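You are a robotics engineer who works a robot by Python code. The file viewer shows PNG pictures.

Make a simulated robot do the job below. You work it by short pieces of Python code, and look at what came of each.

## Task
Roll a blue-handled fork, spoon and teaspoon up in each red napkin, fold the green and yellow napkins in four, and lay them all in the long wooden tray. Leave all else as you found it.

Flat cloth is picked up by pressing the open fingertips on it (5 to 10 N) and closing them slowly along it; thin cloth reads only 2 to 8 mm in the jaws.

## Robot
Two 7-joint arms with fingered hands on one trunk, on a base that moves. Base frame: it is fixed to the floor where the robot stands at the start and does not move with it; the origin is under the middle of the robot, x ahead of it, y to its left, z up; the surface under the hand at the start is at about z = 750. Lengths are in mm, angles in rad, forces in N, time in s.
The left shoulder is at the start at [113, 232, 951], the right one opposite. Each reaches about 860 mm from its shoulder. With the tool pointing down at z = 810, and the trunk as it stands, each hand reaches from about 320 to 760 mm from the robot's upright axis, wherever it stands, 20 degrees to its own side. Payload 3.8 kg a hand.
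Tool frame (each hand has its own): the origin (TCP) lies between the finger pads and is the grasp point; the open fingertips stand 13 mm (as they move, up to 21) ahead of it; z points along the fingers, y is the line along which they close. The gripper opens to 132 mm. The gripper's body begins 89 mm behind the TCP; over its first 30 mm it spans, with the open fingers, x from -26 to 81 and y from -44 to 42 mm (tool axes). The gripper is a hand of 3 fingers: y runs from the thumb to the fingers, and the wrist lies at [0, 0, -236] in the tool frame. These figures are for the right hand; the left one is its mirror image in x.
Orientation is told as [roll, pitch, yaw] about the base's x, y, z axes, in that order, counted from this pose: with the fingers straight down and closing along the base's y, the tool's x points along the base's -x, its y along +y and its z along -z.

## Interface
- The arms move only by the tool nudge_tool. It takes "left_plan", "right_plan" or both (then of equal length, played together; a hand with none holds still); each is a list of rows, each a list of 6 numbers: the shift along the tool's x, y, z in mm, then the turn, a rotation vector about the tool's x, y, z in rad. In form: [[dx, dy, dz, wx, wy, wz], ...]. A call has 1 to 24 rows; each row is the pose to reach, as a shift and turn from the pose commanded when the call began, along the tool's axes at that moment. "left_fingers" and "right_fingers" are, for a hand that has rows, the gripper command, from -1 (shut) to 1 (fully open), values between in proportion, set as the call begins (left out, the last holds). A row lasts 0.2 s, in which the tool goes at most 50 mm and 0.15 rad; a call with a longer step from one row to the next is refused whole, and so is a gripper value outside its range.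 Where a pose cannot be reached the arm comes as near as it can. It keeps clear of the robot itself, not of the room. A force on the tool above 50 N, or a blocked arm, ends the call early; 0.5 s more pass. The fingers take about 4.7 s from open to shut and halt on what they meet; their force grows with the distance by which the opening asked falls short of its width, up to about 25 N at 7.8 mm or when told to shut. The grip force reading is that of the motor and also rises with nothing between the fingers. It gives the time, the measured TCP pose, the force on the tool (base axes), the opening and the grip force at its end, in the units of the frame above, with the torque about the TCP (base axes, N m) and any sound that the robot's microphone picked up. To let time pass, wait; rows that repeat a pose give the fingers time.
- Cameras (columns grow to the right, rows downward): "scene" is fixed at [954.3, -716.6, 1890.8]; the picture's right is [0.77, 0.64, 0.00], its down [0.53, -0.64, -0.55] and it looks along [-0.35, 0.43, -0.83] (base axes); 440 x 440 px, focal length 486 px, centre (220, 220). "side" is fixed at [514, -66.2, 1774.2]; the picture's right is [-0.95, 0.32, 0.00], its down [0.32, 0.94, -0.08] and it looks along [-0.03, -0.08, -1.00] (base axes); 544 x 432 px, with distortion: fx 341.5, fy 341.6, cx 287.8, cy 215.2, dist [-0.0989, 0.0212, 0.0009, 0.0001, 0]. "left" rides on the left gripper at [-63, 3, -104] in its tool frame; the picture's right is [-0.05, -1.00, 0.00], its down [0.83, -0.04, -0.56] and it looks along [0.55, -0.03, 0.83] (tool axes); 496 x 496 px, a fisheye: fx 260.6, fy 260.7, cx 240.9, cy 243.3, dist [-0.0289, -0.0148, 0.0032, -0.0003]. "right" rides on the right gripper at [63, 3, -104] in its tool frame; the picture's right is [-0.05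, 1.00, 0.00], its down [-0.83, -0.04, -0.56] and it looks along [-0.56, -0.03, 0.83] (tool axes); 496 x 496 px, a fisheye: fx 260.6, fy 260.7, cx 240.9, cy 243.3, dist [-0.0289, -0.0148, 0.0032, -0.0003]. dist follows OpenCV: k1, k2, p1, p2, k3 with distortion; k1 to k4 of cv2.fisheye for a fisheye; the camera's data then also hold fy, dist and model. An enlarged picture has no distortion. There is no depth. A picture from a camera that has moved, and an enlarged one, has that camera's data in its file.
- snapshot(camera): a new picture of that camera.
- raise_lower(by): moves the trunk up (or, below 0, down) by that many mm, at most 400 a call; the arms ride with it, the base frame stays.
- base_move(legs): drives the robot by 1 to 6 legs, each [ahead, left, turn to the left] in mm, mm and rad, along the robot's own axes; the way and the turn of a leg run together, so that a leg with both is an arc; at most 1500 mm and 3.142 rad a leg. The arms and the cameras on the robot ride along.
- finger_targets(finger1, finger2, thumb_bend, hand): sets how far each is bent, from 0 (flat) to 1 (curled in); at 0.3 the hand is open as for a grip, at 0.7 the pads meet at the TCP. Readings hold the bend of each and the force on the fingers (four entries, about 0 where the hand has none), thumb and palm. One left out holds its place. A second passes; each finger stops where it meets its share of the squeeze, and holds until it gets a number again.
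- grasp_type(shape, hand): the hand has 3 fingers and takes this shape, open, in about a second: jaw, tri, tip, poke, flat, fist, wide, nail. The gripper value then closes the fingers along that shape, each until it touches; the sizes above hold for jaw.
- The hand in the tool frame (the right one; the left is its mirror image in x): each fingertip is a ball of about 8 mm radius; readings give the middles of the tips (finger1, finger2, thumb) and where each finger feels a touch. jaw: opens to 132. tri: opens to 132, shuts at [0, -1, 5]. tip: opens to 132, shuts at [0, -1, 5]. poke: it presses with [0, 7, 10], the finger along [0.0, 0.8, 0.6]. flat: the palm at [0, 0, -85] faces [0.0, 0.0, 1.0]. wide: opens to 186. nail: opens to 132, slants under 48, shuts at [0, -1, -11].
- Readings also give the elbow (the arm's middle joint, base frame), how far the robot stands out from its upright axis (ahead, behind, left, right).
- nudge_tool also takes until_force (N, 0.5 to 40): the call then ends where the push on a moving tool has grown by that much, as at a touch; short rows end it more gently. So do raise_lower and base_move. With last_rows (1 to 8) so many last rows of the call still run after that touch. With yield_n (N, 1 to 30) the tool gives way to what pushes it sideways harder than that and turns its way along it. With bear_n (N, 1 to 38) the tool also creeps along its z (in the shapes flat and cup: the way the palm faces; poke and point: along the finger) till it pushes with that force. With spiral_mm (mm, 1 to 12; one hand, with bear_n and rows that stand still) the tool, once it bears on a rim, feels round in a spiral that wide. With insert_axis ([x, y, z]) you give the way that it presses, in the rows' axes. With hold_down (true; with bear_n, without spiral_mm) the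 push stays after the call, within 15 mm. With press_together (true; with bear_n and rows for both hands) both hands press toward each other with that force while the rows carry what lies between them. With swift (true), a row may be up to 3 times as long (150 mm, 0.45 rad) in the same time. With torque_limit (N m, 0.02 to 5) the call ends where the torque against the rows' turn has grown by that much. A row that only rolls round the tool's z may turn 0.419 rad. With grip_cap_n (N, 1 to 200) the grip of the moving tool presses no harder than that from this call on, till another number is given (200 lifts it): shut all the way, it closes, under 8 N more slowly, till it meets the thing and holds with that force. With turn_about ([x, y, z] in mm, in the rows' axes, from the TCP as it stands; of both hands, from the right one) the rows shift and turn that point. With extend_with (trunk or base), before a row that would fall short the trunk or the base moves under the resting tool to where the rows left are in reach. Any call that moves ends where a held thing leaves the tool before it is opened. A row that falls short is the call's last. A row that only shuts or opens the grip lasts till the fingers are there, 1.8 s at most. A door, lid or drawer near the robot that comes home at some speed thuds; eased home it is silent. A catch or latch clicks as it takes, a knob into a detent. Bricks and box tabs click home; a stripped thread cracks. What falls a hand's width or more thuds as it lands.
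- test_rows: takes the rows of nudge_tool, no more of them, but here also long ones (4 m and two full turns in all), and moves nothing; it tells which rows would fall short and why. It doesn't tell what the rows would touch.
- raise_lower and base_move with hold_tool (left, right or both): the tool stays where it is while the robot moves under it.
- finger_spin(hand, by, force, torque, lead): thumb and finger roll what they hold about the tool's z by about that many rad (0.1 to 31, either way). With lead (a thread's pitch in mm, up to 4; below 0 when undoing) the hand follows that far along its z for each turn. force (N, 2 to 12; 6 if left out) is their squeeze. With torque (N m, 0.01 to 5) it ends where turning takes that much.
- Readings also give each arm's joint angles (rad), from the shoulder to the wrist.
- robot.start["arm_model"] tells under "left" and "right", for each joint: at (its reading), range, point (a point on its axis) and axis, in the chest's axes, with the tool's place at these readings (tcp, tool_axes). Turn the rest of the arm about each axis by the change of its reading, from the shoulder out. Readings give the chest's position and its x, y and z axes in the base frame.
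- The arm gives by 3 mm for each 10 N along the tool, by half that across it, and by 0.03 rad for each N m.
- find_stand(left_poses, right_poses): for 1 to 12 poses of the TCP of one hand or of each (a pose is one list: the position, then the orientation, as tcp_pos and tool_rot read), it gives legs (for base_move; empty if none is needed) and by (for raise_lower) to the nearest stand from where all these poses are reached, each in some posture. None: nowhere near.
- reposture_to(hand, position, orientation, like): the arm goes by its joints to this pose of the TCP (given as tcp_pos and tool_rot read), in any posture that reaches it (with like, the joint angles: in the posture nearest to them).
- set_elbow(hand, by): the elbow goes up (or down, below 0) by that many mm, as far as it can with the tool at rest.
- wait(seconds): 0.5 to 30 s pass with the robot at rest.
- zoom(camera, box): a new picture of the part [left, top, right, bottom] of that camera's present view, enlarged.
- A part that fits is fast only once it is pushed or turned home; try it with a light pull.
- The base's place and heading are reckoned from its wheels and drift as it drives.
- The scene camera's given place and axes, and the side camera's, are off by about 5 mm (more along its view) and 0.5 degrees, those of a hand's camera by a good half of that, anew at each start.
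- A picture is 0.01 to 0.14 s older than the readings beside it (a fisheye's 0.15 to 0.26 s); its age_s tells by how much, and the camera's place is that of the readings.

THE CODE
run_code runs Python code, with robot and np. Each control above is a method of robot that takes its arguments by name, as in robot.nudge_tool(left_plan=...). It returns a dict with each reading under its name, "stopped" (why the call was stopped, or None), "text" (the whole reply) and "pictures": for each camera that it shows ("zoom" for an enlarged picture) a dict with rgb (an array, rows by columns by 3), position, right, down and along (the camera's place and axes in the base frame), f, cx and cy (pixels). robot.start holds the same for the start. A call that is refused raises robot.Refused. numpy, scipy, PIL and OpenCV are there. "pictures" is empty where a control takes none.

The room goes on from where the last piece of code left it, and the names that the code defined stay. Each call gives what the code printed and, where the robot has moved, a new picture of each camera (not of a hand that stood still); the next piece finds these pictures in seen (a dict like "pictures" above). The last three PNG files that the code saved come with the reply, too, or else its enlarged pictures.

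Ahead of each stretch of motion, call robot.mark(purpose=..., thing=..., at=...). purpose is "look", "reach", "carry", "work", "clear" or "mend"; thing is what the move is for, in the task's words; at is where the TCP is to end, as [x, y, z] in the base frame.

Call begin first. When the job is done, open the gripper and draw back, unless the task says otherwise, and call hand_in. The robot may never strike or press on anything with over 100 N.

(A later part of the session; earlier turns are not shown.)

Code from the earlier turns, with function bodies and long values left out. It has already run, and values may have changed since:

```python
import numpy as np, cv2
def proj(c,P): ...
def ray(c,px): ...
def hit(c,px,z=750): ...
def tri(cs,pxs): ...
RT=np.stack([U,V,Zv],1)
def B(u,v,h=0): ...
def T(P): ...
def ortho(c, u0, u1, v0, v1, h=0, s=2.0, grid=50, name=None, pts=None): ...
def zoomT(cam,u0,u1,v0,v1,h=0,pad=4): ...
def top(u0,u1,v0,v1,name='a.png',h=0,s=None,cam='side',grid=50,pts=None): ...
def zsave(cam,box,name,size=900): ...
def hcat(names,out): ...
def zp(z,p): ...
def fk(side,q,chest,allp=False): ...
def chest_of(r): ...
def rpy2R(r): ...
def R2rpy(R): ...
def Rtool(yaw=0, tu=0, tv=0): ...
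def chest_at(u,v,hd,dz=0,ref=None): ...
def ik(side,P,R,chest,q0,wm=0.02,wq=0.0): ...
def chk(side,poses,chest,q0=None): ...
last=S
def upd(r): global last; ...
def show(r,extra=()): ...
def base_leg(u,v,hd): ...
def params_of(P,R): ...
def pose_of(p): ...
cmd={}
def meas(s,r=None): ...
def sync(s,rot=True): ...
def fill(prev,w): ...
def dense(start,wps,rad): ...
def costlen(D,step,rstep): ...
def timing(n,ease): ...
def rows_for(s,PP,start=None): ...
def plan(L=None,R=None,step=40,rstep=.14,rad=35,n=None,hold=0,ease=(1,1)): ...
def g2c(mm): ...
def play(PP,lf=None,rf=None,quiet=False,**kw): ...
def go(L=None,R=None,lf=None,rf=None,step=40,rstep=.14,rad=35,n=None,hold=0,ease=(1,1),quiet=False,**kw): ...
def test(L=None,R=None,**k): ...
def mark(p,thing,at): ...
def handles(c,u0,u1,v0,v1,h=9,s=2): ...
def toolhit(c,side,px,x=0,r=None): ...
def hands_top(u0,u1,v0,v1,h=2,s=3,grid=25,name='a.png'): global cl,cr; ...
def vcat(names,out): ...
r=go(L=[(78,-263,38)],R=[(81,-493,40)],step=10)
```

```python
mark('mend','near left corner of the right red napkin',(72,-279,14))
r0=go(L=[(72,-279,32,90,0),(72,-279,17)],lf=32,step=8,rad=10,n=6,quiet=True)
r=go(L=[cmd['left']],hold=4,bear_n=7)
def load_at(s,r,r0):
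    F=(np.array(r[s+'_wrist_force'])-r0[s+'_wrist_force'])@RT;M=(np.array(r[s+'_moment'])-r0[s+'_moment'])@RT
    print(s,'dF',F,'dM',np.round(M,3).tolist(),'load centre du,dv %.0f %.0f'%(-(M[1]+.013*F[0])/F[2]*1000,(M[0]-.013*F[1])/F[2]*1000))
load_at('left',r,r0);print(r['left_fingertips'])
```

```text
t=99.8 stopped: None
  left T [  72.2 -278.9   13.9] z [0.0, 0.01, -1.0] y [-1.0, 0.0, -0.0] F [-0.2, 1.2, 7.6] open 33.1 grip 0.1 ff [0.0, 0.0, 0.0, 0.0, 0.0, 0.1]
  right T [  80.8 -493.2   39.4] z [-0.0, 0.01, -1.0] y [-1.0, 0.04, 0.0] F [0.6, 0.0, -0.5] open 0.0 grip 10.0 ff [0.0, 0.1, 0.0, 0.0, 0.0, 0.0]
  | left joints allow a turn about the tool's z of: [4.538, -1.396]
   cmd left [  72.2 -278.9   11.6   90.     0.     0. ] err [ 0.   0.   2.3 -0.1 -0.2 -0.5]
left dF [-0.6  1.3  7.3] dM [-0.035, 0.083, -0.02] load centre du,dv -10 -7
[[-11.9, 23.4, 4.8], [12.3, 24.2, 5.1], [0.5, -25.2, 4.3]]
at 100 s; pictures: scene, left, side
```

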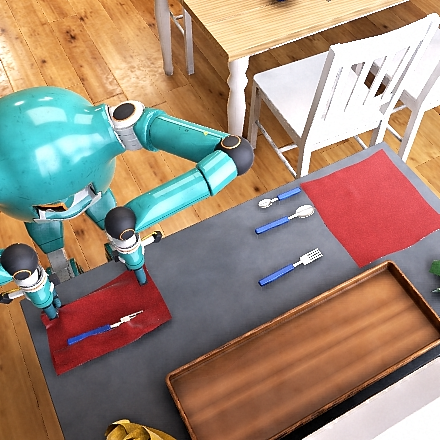

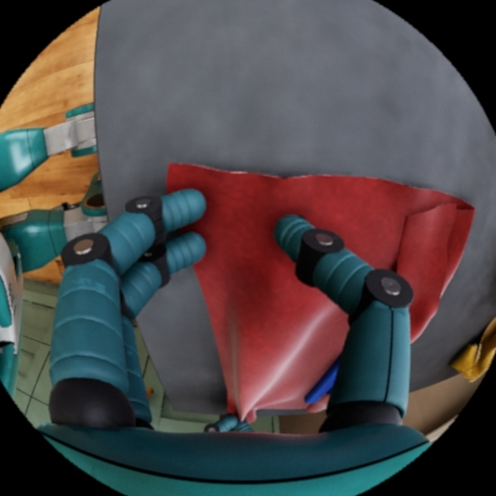

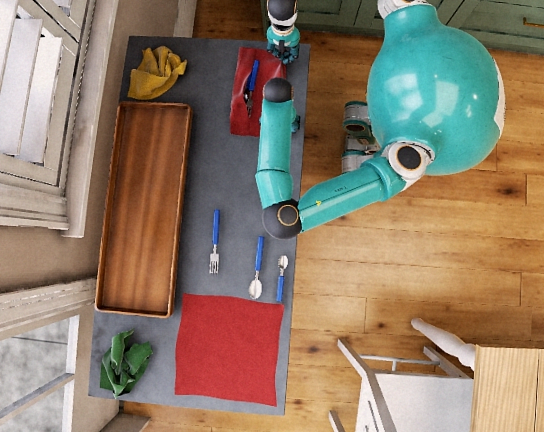

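```python
r=go(L=[cmd['left']],hold=5,bear_n=7,lf=0,grip_cap_n=12);print(r['left_fingertips'])
zl=zsave('left',[160,120,340,300],'a.png',700)
```

```text
t=103.2 stopped: None
  left T [  72.8 -279.4   14.9] z [0.01, 0.01, -1.0] y [-1.0, 0.0, -0.01] F [0.8, -0.6, 6.7] open 0.0 grip 12.0 ff [0.1, 0.0, 0.0, 0.0, 0.1, 0.1]
  right T [  80.9 -493.3   39.5] z [-0.0, 0.01, -1.0] y [-1.0, 0.04, 0.0] F [0.5, 0.2, -0.6] open 0.0 grip 10.0 ff [0.0, 0.0, 0.1, 0.0, 0.0, 0.1]
  | left joints allow a turn about the tool's z of: [4.538, -1.396]
   cmd left [  72.8 -279.4   12.9   90.     0.     0. ] err [ 0.   0.   2.  -0.1 -0.5 -0.4]
[[-11.9, 6.8, 5.8], [11.3, 5.2, 5.5], [0.5, -7.6, 5.3]]
at 103 s; pictures: scene, left, side, a.png
```

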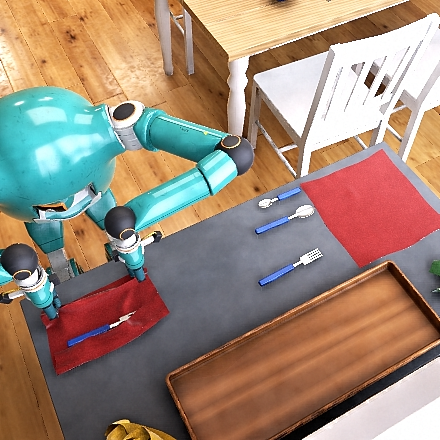

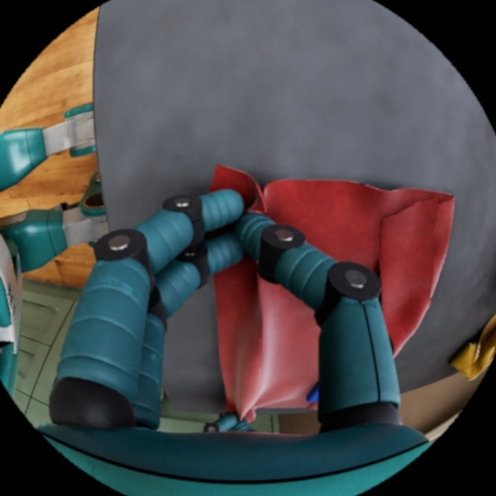

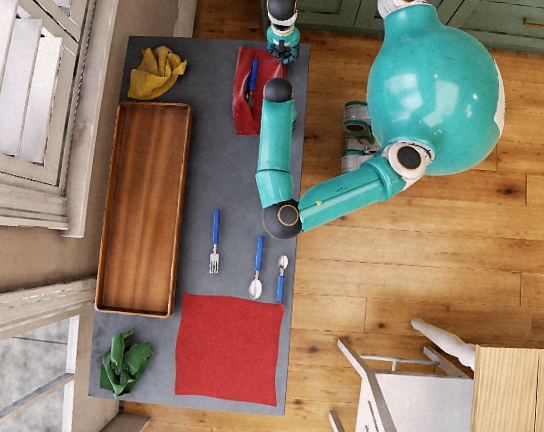

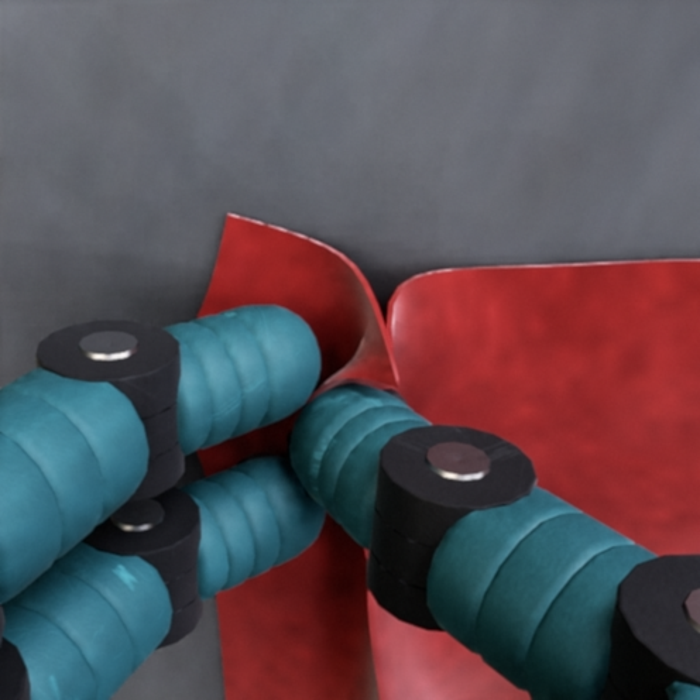

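```python
mark('work','right red napkin: bring it round the cutlery',(200,-388,100))
r=go(L=[(100,-274,65,90,0),(150,-271,98,90,3),(195,-271,104,90,8)],R=[(103,-497,68,90,0),(152,-502,98,90,3),(197,-502,102,90,8)],step=14,rad=30)
top(50,300,-570,-200,'c.png',cam='scene',grid=25);top(50,300,-570,-200,'b.png',cam='side',grid=25);
```

```text
t=106.1 stopped: None
  left T [ 194.  -272.7  104.5] z [-0.13, 0.0, -0.99] y [-0.99, 0.01, 0.13] F [-2.2, -5.3, -0.1] open 0.0 grip 11.7 ff [0.0, 0.1, 0.0, 0.1, 0.0, 0.0]
  right T [ 195.9 -501.6  102.2] z [-0.13, 0.01, -0.99] y [-0.99, 0.01, 0.13] F [2.7, 4.6, -0.8] open 0.0 grip 9.8 ff [0.0, 0.0, 0.0, 0.0, 0.0, 0.0]
  | left joints allow a turn about the tool's z of: [4.014, -2.269]
  | right joints allow a turn about the tool's z of: [5.411, -0.873]
   cmd left [ 195. -271.  104.   90.    8.    0.] err [-1.  -1.7  0.5 -0.4 -0.3 -0.1]
   cmd right [ 197. -502.  102.   90.    8.    0.] err [-1.1  0.4  0.2 -0.5 -0.3 -0.5]
at 107 s; pictures: scene, right, left, side, c.png, b.png
```

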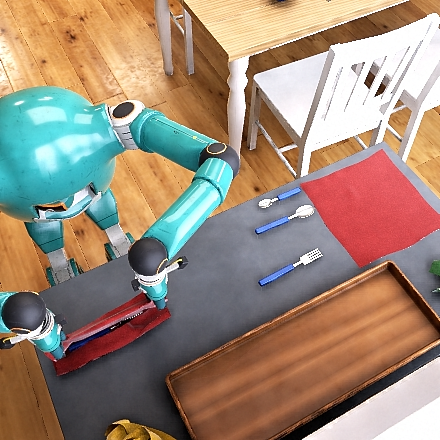

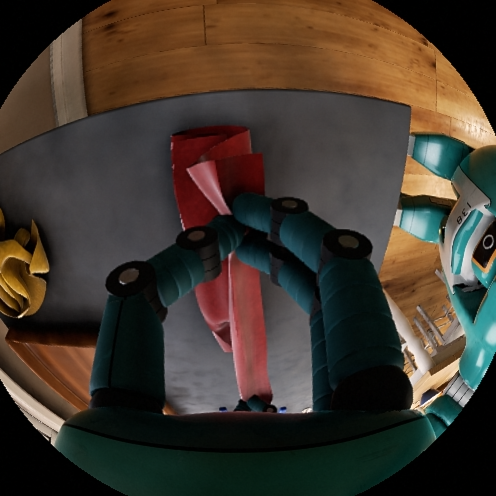

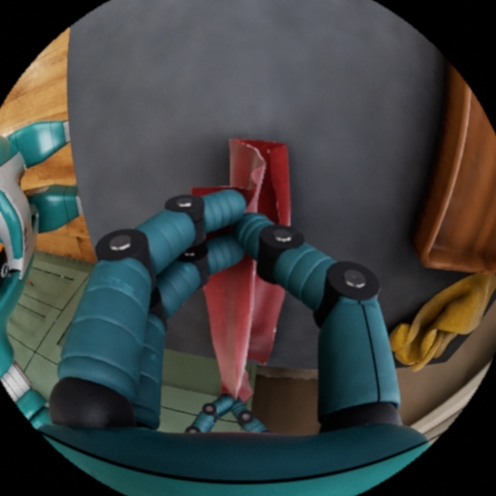

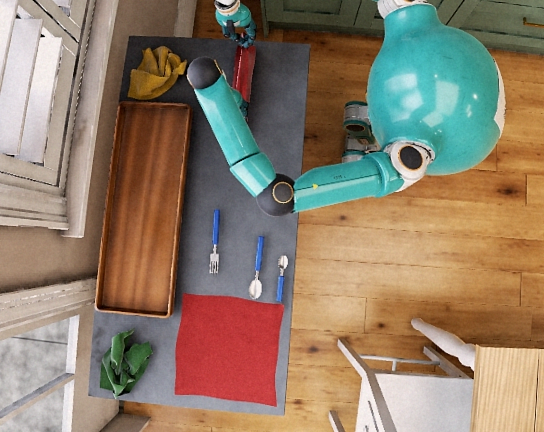

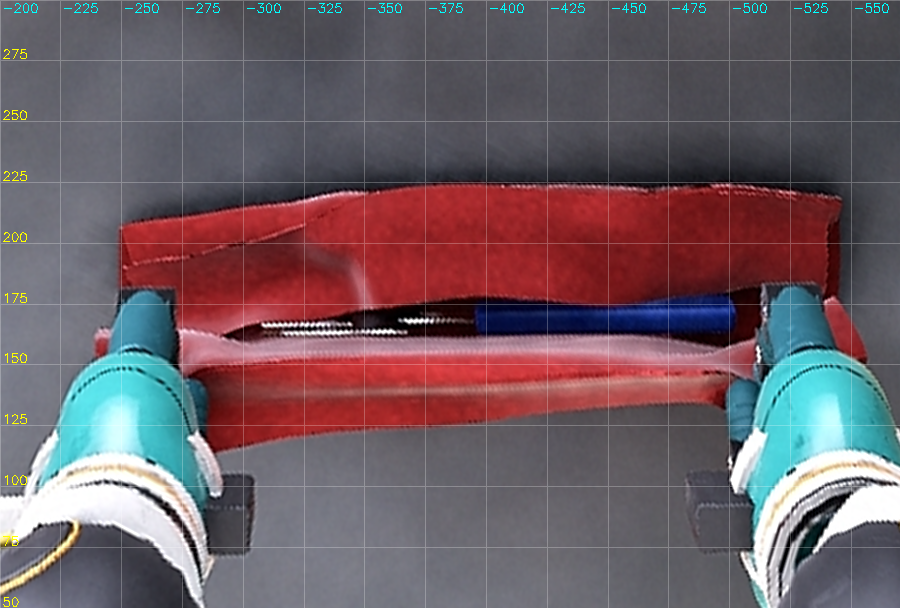

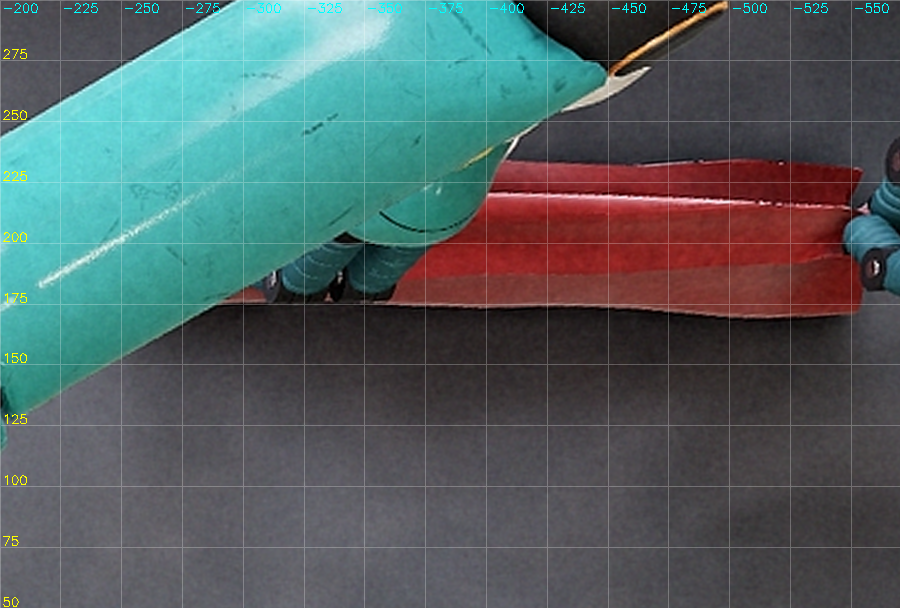

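```python
r=go(L=[(236,-275,90,90,12),(262,-276,55,90,18),(266,-276,20,90,20)],R=[(238,-500,88,90,12),(264,-500,55,90,18),(268,-500,20,90,20)],step=14,rad=30)
top(100,330,-570,-200,'c.png',cam='scene',grid=25);hands_top(130,330,-570,-210,h=10,s=2.5)
```

```text
t=109.1 stopped: None
  left T [ 265.4 -277.    20.1] z [-0.34, 0.01, -0.94] y [-0.94, 0.01, 0.34] F [-0.9, -2.4, 0.4] open 0.0 grip 12.1 ff [0.0, 0.0, 0.0, 0.1, 0.0, 0.1]
  right T [ 267.8 -501.4   20.5] z [-0.34, 0.01, -0.94] y [-0.94, 0.0, 0.34] F [1.3, 2.5, -0.4] open 0.0 grip 10.0 ff [0.0, 0.1, 0.1, 0.1, 0.0, 0.0]
  | left joints allow a turn about the tool's z of: [3.665, -2.443]
  | right joints allow a turn about the tool's z of: [5.585, -0.524]
   cmd left [ 266. -276.   20.   90.   20.    0.] err [-0.6 -1.   0.1 -0.4 -0.3 -0.4]
   cmd right [ 268. -500.   20.   90.   20.    0.] err [-0.2 -1.4  0.5 -0.1 -0.2 -0.5]
at 109 s; pictures: scene, right, left, side, c.png, a.png
```

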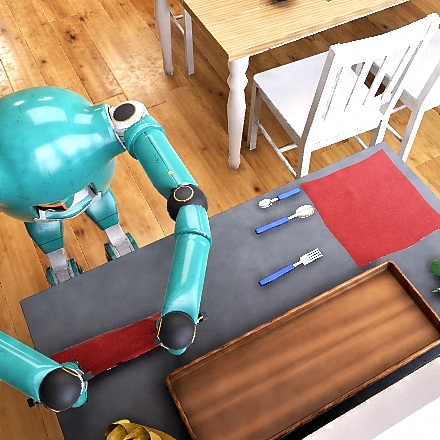

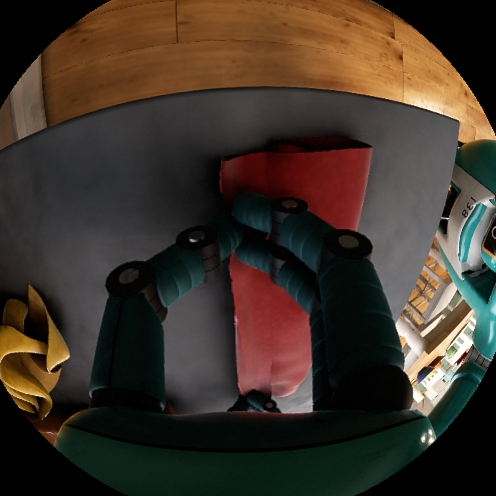

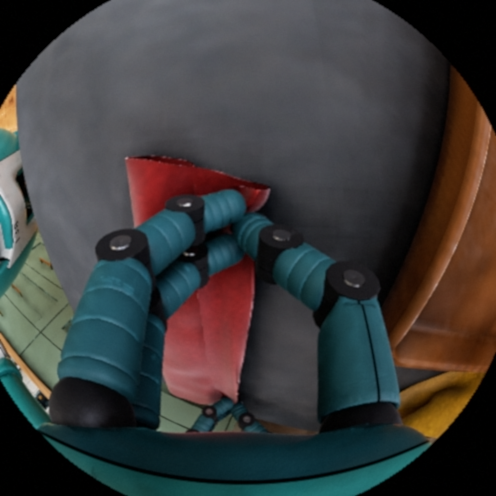

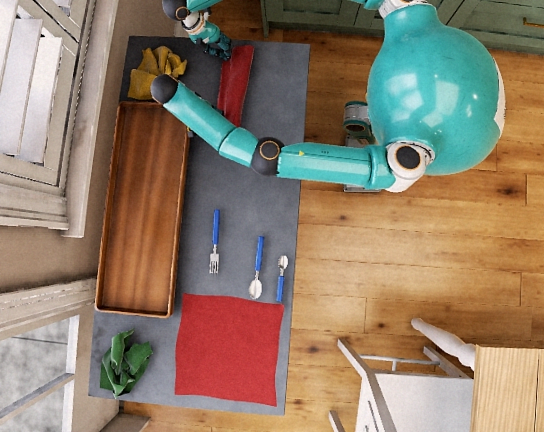

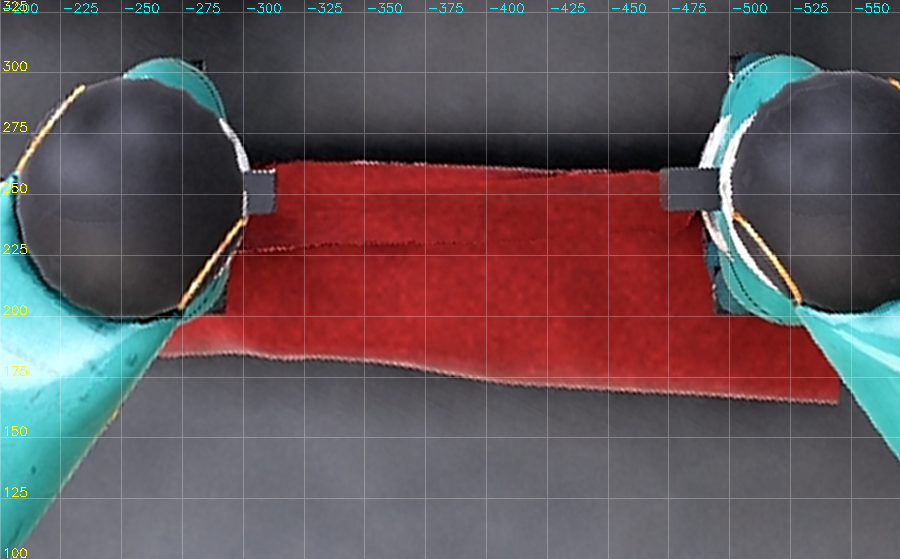

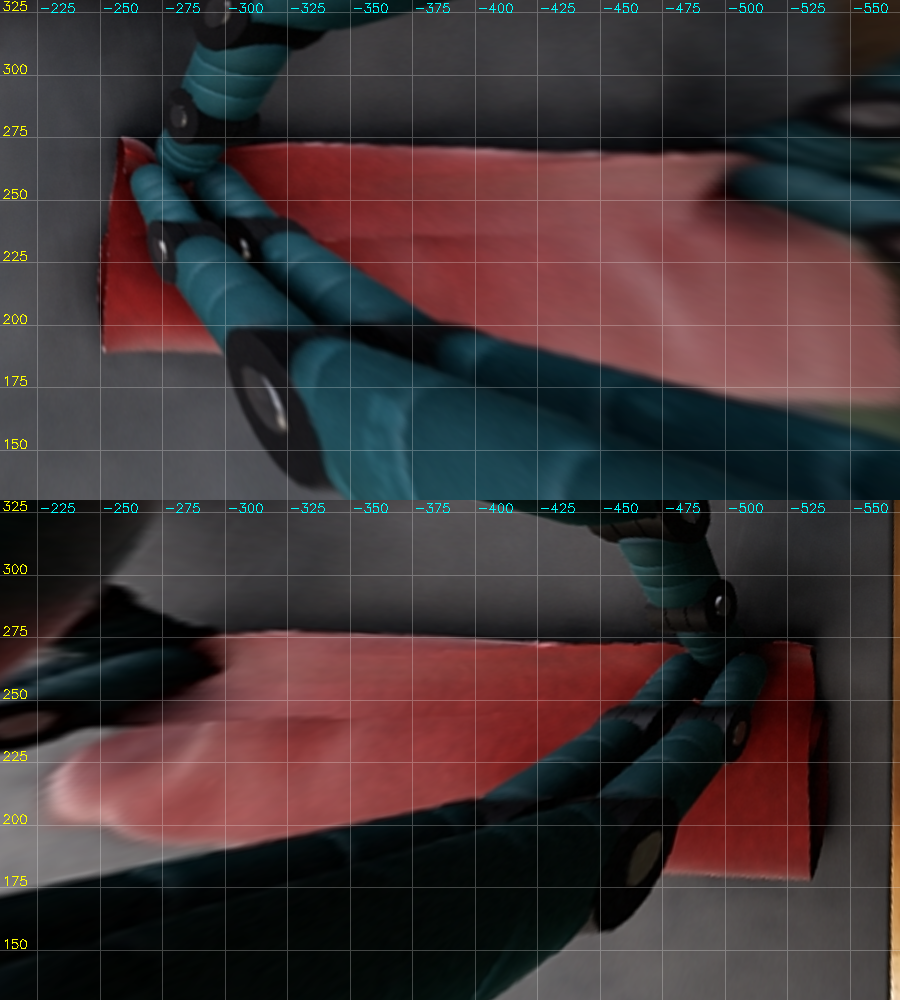

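```python
for ub in(-260,-230):
    ch=chest_at(ub,-372,0);print(ub)
    chk('left',[(266,-277,20,90,20),(255,-277,48,90,62)],ch,last['left_joint angles'])
    chk('right',[(266,-500,20,90,20),(255,-500,48,90,62)],ch,last['right_joint angles'])
zsave('scene',[0,100,180,310],'a.png',900)
print(robot.find_stand(left_poses=[list(B(255,-277,48))+list(R2rpy(Rtool(90,62)))],right_poses=[list(B(255,-500,48))+list(R2rpy(Rtool(90,62)))]))
```

```text
-260
left (266, -277, 20, 90, 20) [2.37, 0.9, -1.63, 1.41, -1.0, 1.64, 0.97] err 0 0.00 elbow [158. -47. 273.]
left (255, -277, 48, 90, 62) [2.54, 0.5, -2.56, 0.9, -0.01, 2.0, 0.41] err 30 0.09 elbow [ 167. -168.  284.]
right (266, -500, 20, 90, 20) [2.32, 0.99, -1.56, 1.46, 2.09, -1.68, -2.19] err 0 0.00 elbow [ 150. -724.  263.]
right (255, -500, 48, 90, 62) [2.46, 0.68, -2.25, 0.98, 2.85, -2.0, -2.6] err 31 0.10 elbow [ 171. -630.  273.]
-230
left (266, -277, 20, 90, 20) [2.36, 0.96, -1.6, 1.56, -1.01, 1.61, 1.07] err 0 0.00 elbow [182. -29. 274.]
left (255, -277, 48, 90, 62) [2.55, 0.5, -2.54, 0.97, -0.01, 2.0, 0.43] err 14 0.04 elbow [ 196. -167.  290.]
right (266, -500, 20, 90, 20) [2.31, 1.05, -1.54, 1.61, 2.09, -1.65, -2.1] err 0 0.00 elbow [ 172. -742.  264.]
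right (255, -500, 48, 90, 62) [2.46, 0.71, -2.22, 1.05, 2.85, -2.0, -2.56] err 16 0.05 elbow [ 199. -637.  276.]
{'stopped': None, 'text': 'legs: [[225.0, 150.0, 0.0]]\nby: 100.0', 'legs': [[225.0, 150.0, 0.0]], 'by': 100.0, 'pictures': {}}
at 109 s; pictures: scene, side, a.png
```

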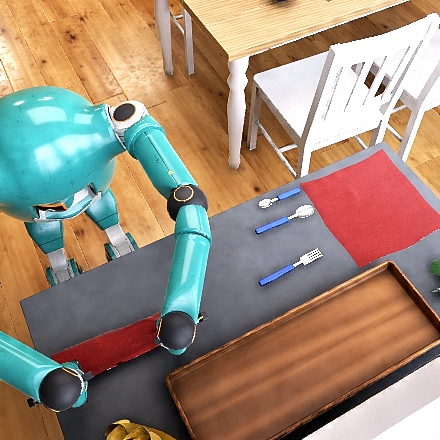

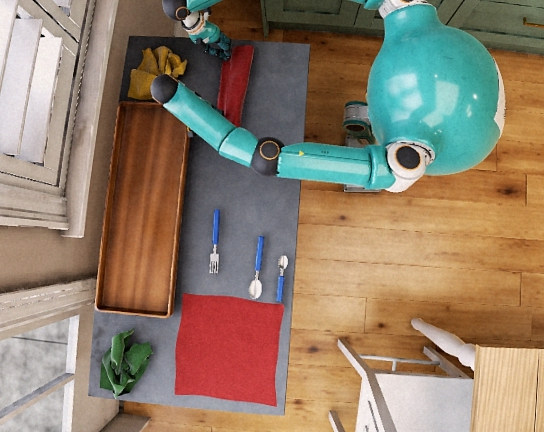

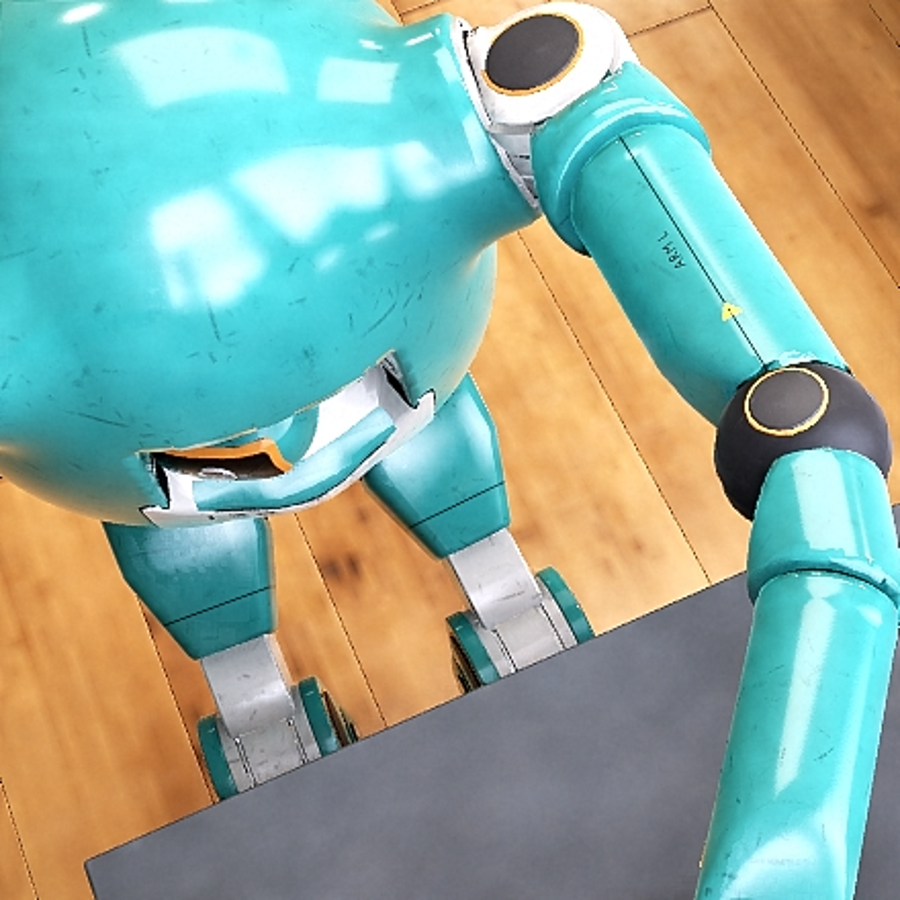

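```python
print(cmd, last['time_s'])
mark('work','right red napkin: draw the roll tight',(256,-388,104))
r=go(L=[(262,-277,60,90,16),(254,-277,104,90,12)],R=[(266,-500,60,90,16),(260,-500,106,90,12)],step=14,rad=25)
top(100,330,-570,-200,'c.png',cam='scene',grid=25);hands_top(130,330,-570,-210,h=5,s=2.5)
```

```text
{'left': array([ 266., -276.,   20.,   90.,   20.,    0.]), 'right': array([ 268., -500.,   20.,   90.,   20.,    0.])} 109.1
t=111.0 stopped: None
  left T [ 253.1 -278.1  104.2] z [-0.2, 0.01, -0.98] y [-0.98, 0.0, 0.2] F [-0.9, -2.4, -0.1] open 0.0 grip 12.2 ff [0.1, 0.0, 0.1, 0.1, 0.0, 0.0]
  right T [ 259.1 -501.9  106.1] z [-0.2, 0.01, -0.98] y [-0.98, 0.0, 0.2] F [1.2, 2.5, -0.5] open 0.0 grip 10.3 ff [0.1, 0.1, 0.0, 0.0, 0.0, 0.0]
  | left joints allow a turn about the tool's z of: [3.84, -2.269]
  | right joints allow a turn about the tool's z of: [5.76, -0.698]
   cmd left [ 254. -277.  104.   90.   12.    0.] err [-0.9 -1.1  0.2 -0.2 -0.4 -0.5]
   cmd right [ 260. -500.  106.   90.   12.    0.] err [-0.9 -1.9  0.1 -0.2 -0.4 -0.3]
at 111 s; pictures: scene, right, left, side, c.png, a.png
```

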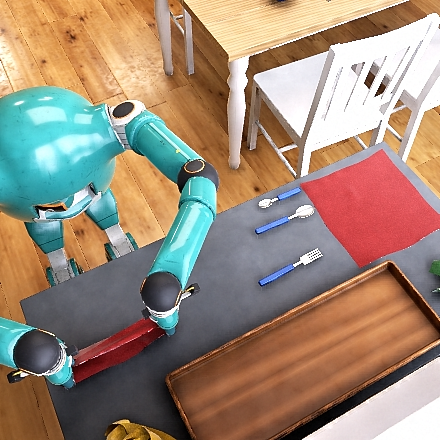

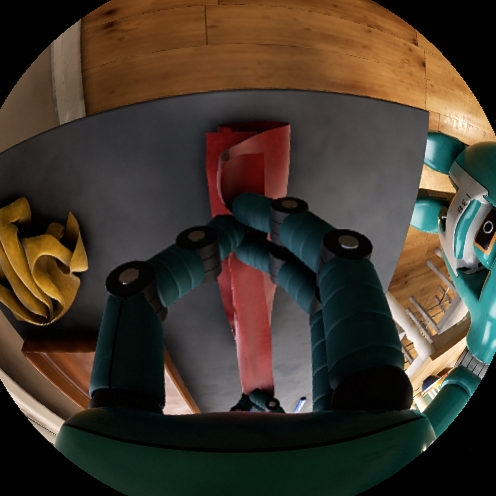

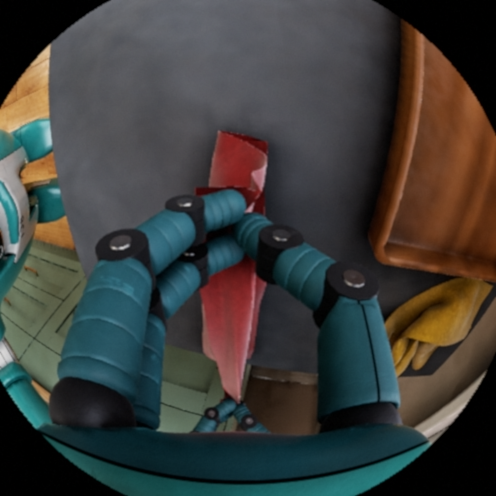

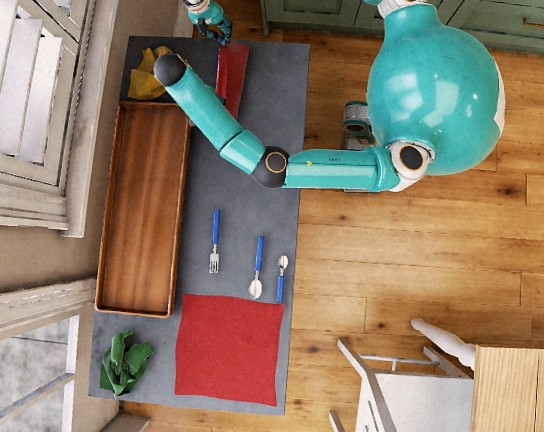

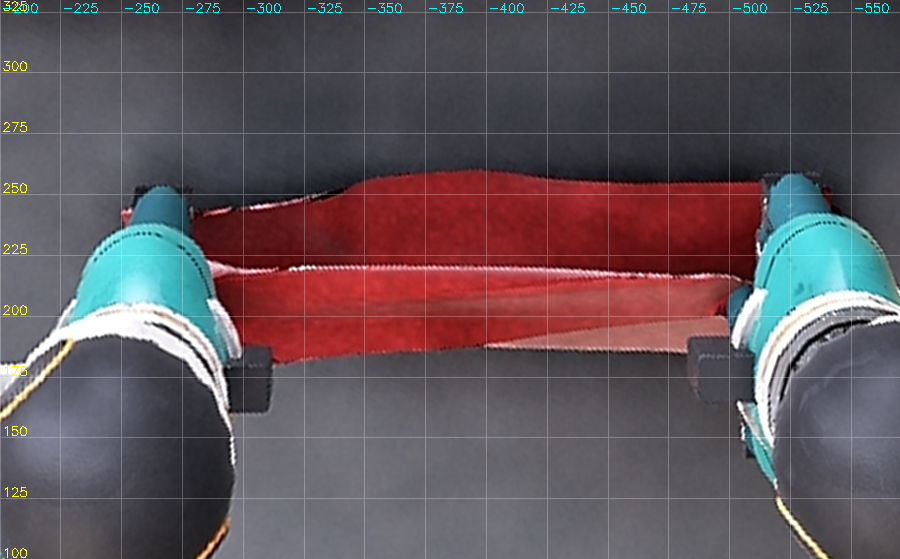

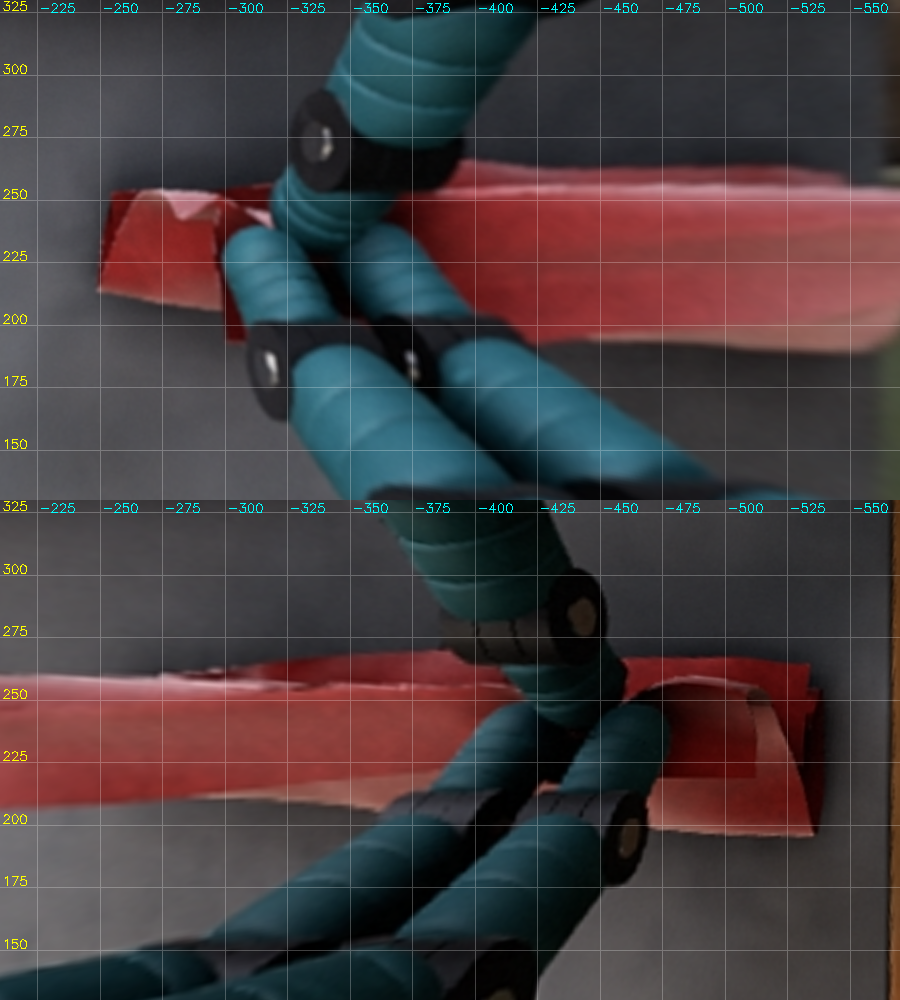

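```python
mark('mend','right red napkin: open the doubled inner hem',(265,-388,138))
r=go(L=[(260,-277,134,90,8)],R=[(270,-500,143,90,8)],step=9)
top(130,370,-570,-200,'c.png',cam='scene',grid=25);hands_top(150,370,-570,-210,h=3,s=2.4)
```

```text
t=112.8 stopped: None
  left T [ 259.1 -278.1  134. ] z [-0.14, 0.01, -0.99] y [-0.99, 0.0, 0.14] F [-1.1, -3.1, 0.0] open 0.0 grip 11.7 ff [0.0, 0.0, 0.0, 0.0, 0.1, 0.1]
  right T [ 268.9 -502.2  142.9] z [-0.13, 0.01, -0.99] y [-0.99, 0.01, 0.13] F [0.8, 3.1, -0.9] open 0.0 grip 9.9 ff [0.1, 0.0, 0.0, 0.0, 0.0, 0.0]
  | left joints allow a turn about the tool's z of: [3.84, -2.269]
  | right joints allow a turn about the tool's z of: [5.76, -0.524]
   cmd left [ 260. -277.  134.   90.    8.    0.] err [-0.9 -1.1  0.  -0.3  0.  -0.3]
   cmd right [ 270. -500.  143.   90.    8.    0.] err [-1.1 -2.2 -0.1 -0.4 -0.4 -0.4]
at 113 s; pictures: scene, right, left, side, c.png, a.png
```

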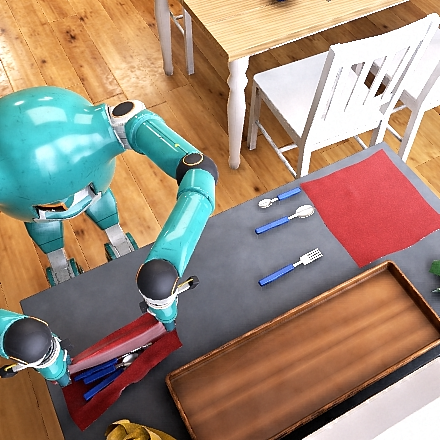

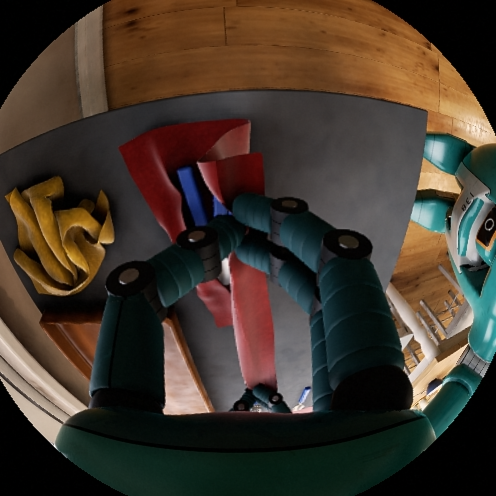

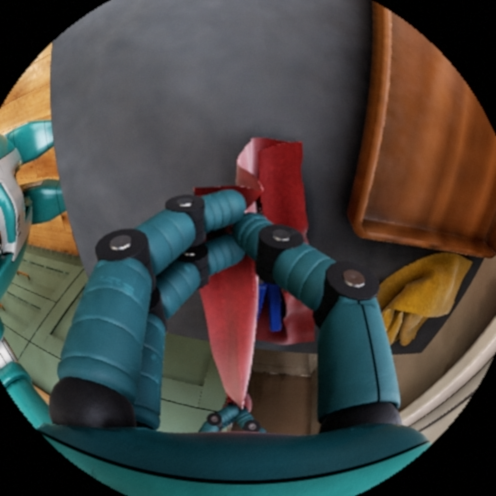

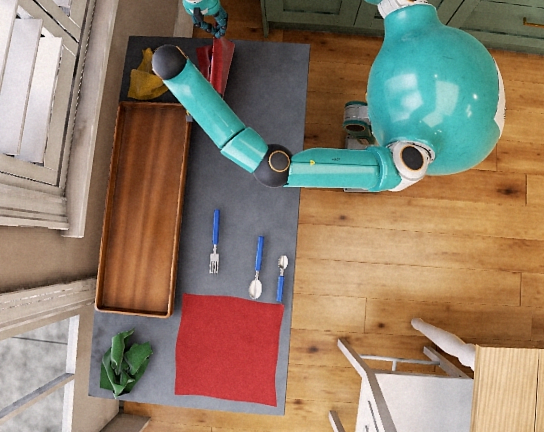

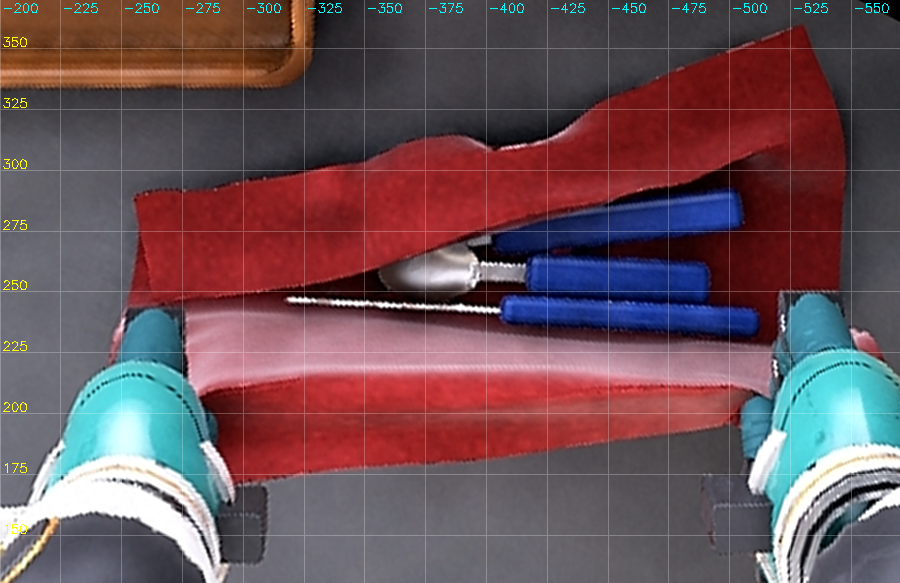

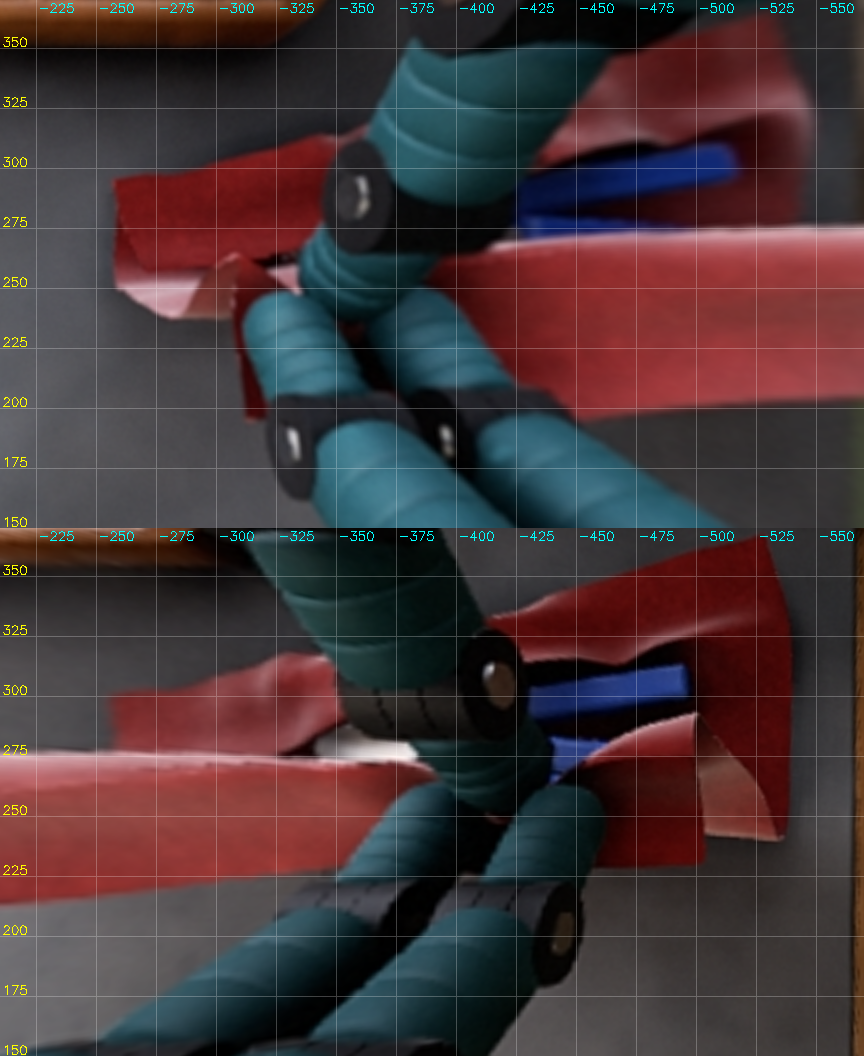

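```python
r=go(L=[(268,-277,160,90,8)],R=[(262,-498,142,90,8)],step=7)
top(130,370,-570,-200,'c.png',cam='scene',grid=25);hands_top(150,370,-570,-210,h=3,s=2.4)
```

```text
t=115.0 stopped: None
  left T [ 266.4 -277.7  159.5] z [-0.13, 0.0, -0.99] y [-0.99, 0.0, 0.13] F [-0.2, -0.2, 0.1] open 0.0 grip 3.1 ff [0.1, 0.1, 0.0, 0.0, 0.0, 0.1]
  right T [ 261.2 -500.9  142.4] z [-0.13, 0.01, -0.99] y [-0.99, 0.01, 0.13] F [0.6, 0.2, -0.8] open 0.0 grip 10.0 ff [0.0, 0.0, 0.1, 0.0, 0.1, 0.0]
  | left joints allow a turn about the tool's z of: [3.665, -2.269]
  | right joints allow a turn about the tool's z of: [5.585, -0.698]
   cmd left [ 268. -277.  160.   90.    8.    0.] err [-1.6 -0.7 -0.5 -0.2 -0.3 -0.2]
   cmd right [ 262. -498.  142.   90.    8.    0.] err [-0.8 -2.9  0.4 -0.4 -0.5 -0.4]
at 116 s; pictures: scene, right, left, side, c.png, a.png
```

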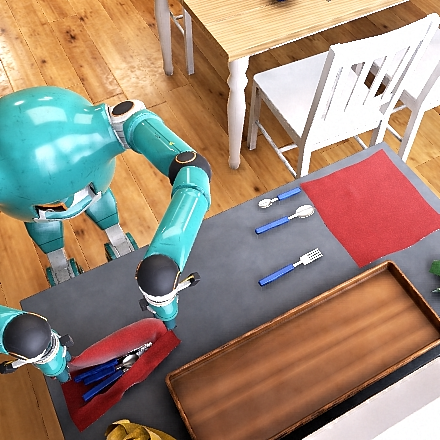

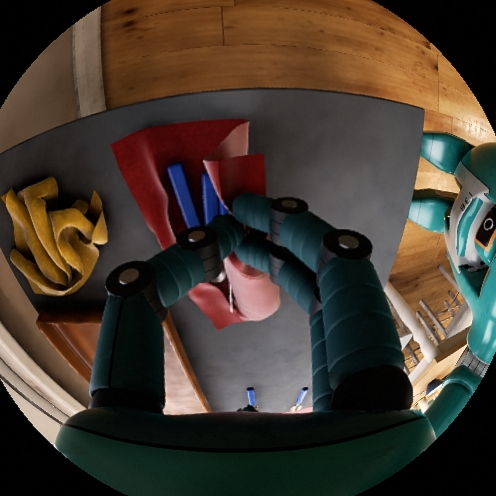

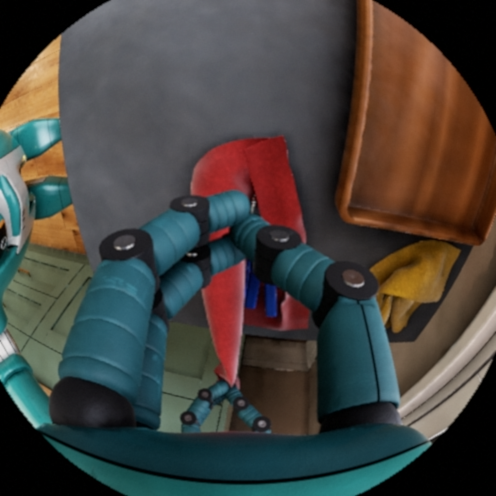

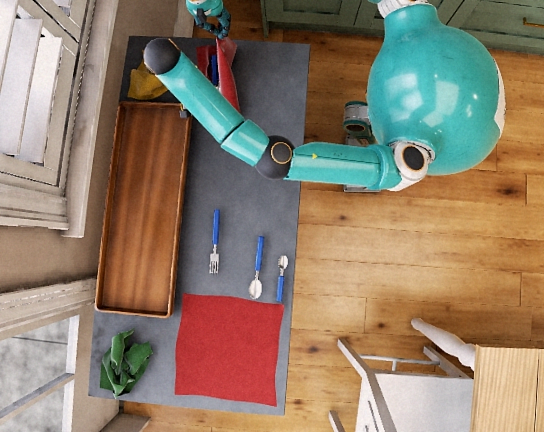

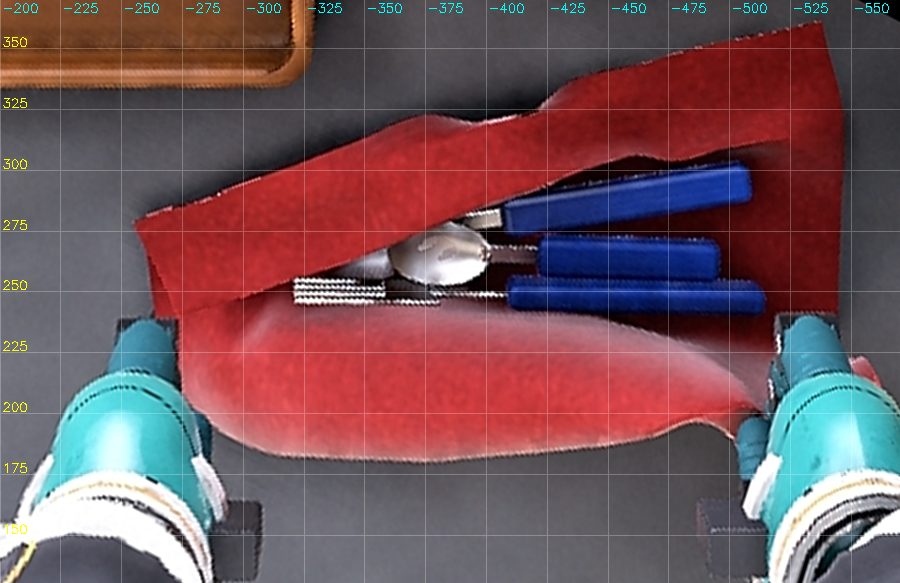

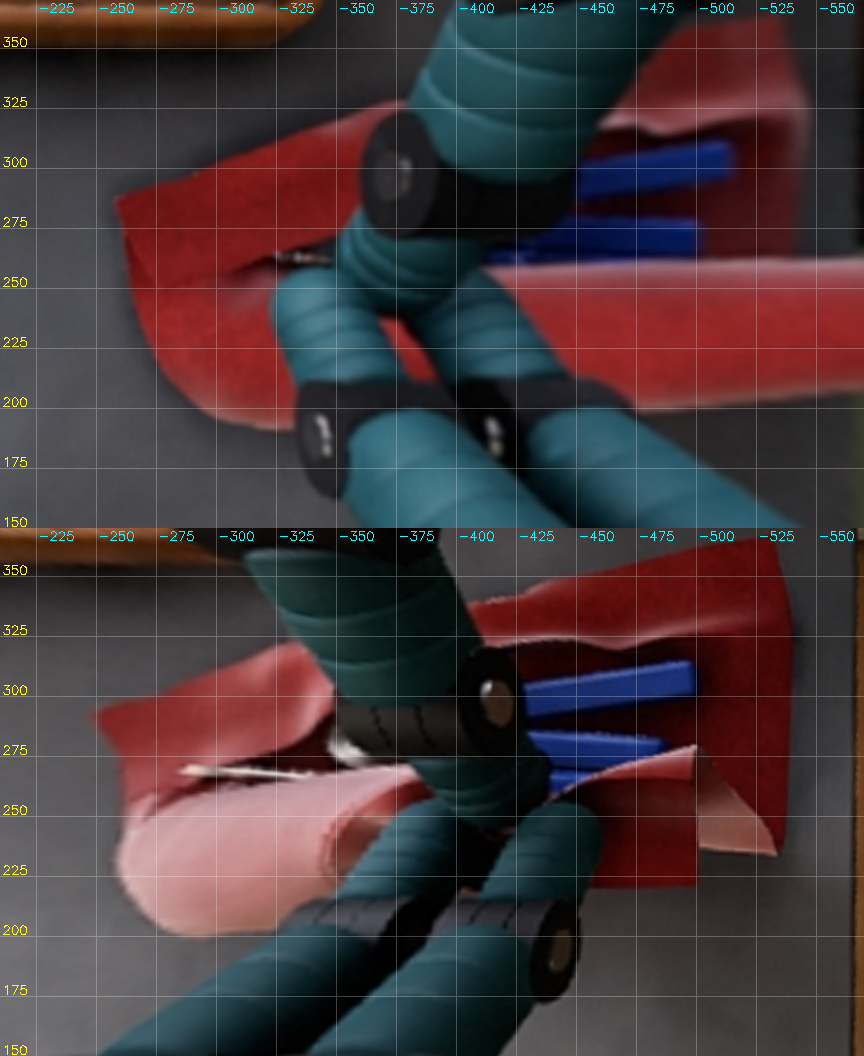

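```python
mark('mend','right red napkin: lay it open again',(92,-497,20))
r=go(L=[(200,-250,150,90,0),(130,-235,110,90,0)],R=[(200,-498,130,90,4),(130,-497,80,90,0),(92,-497,20,90,0)],lf=30,step=16,rad=40)
top(0,380,-570,-200,'c.png',cam='scene',grid=25);hands_top(20,370,-570,-210,h=3,s=1.7)
```

```text
t=119.4 stopped: None
  left T [ 129.4 -235.4  109.4] z [0.01, 0.0, -1.0] y [-1.0, 0.01, -0.01] F [-0.1, -0.3, 0.2] open 29.0 grip 0.0 ff [0.0, 0.1, 0.0, 0.1, 0.0, 0.0]
  right T [  92.  -497.7   18.7] z [0.0, 0.01, -1.0] y [-1.0, 0.01, -0.0] F [0.6, 0.2, -0.8] open 0.0 grip 10.0 ff [0.0, 0.0, 0.0, 0.0, 0.0, 0.0]
  | left joints allow a turn about the tool's z of: [4.363, -1.745]
  | right joints allow a turn about the tool's z of: [4.712, -1.222]
   cmd left [ 130. -235.  110.   90.    0.    0.] err [-0.6 -0.4 -0.6 -0.3 -0.5 -0.3]
   cmd right [  92. -497.   20.   90.    0.    0.] err [ 0.  -0.7 -1.3 -0.5 -0.1 -0.5]
at 119 s; pictures: scene, right, left, side, c.png, a.png
```

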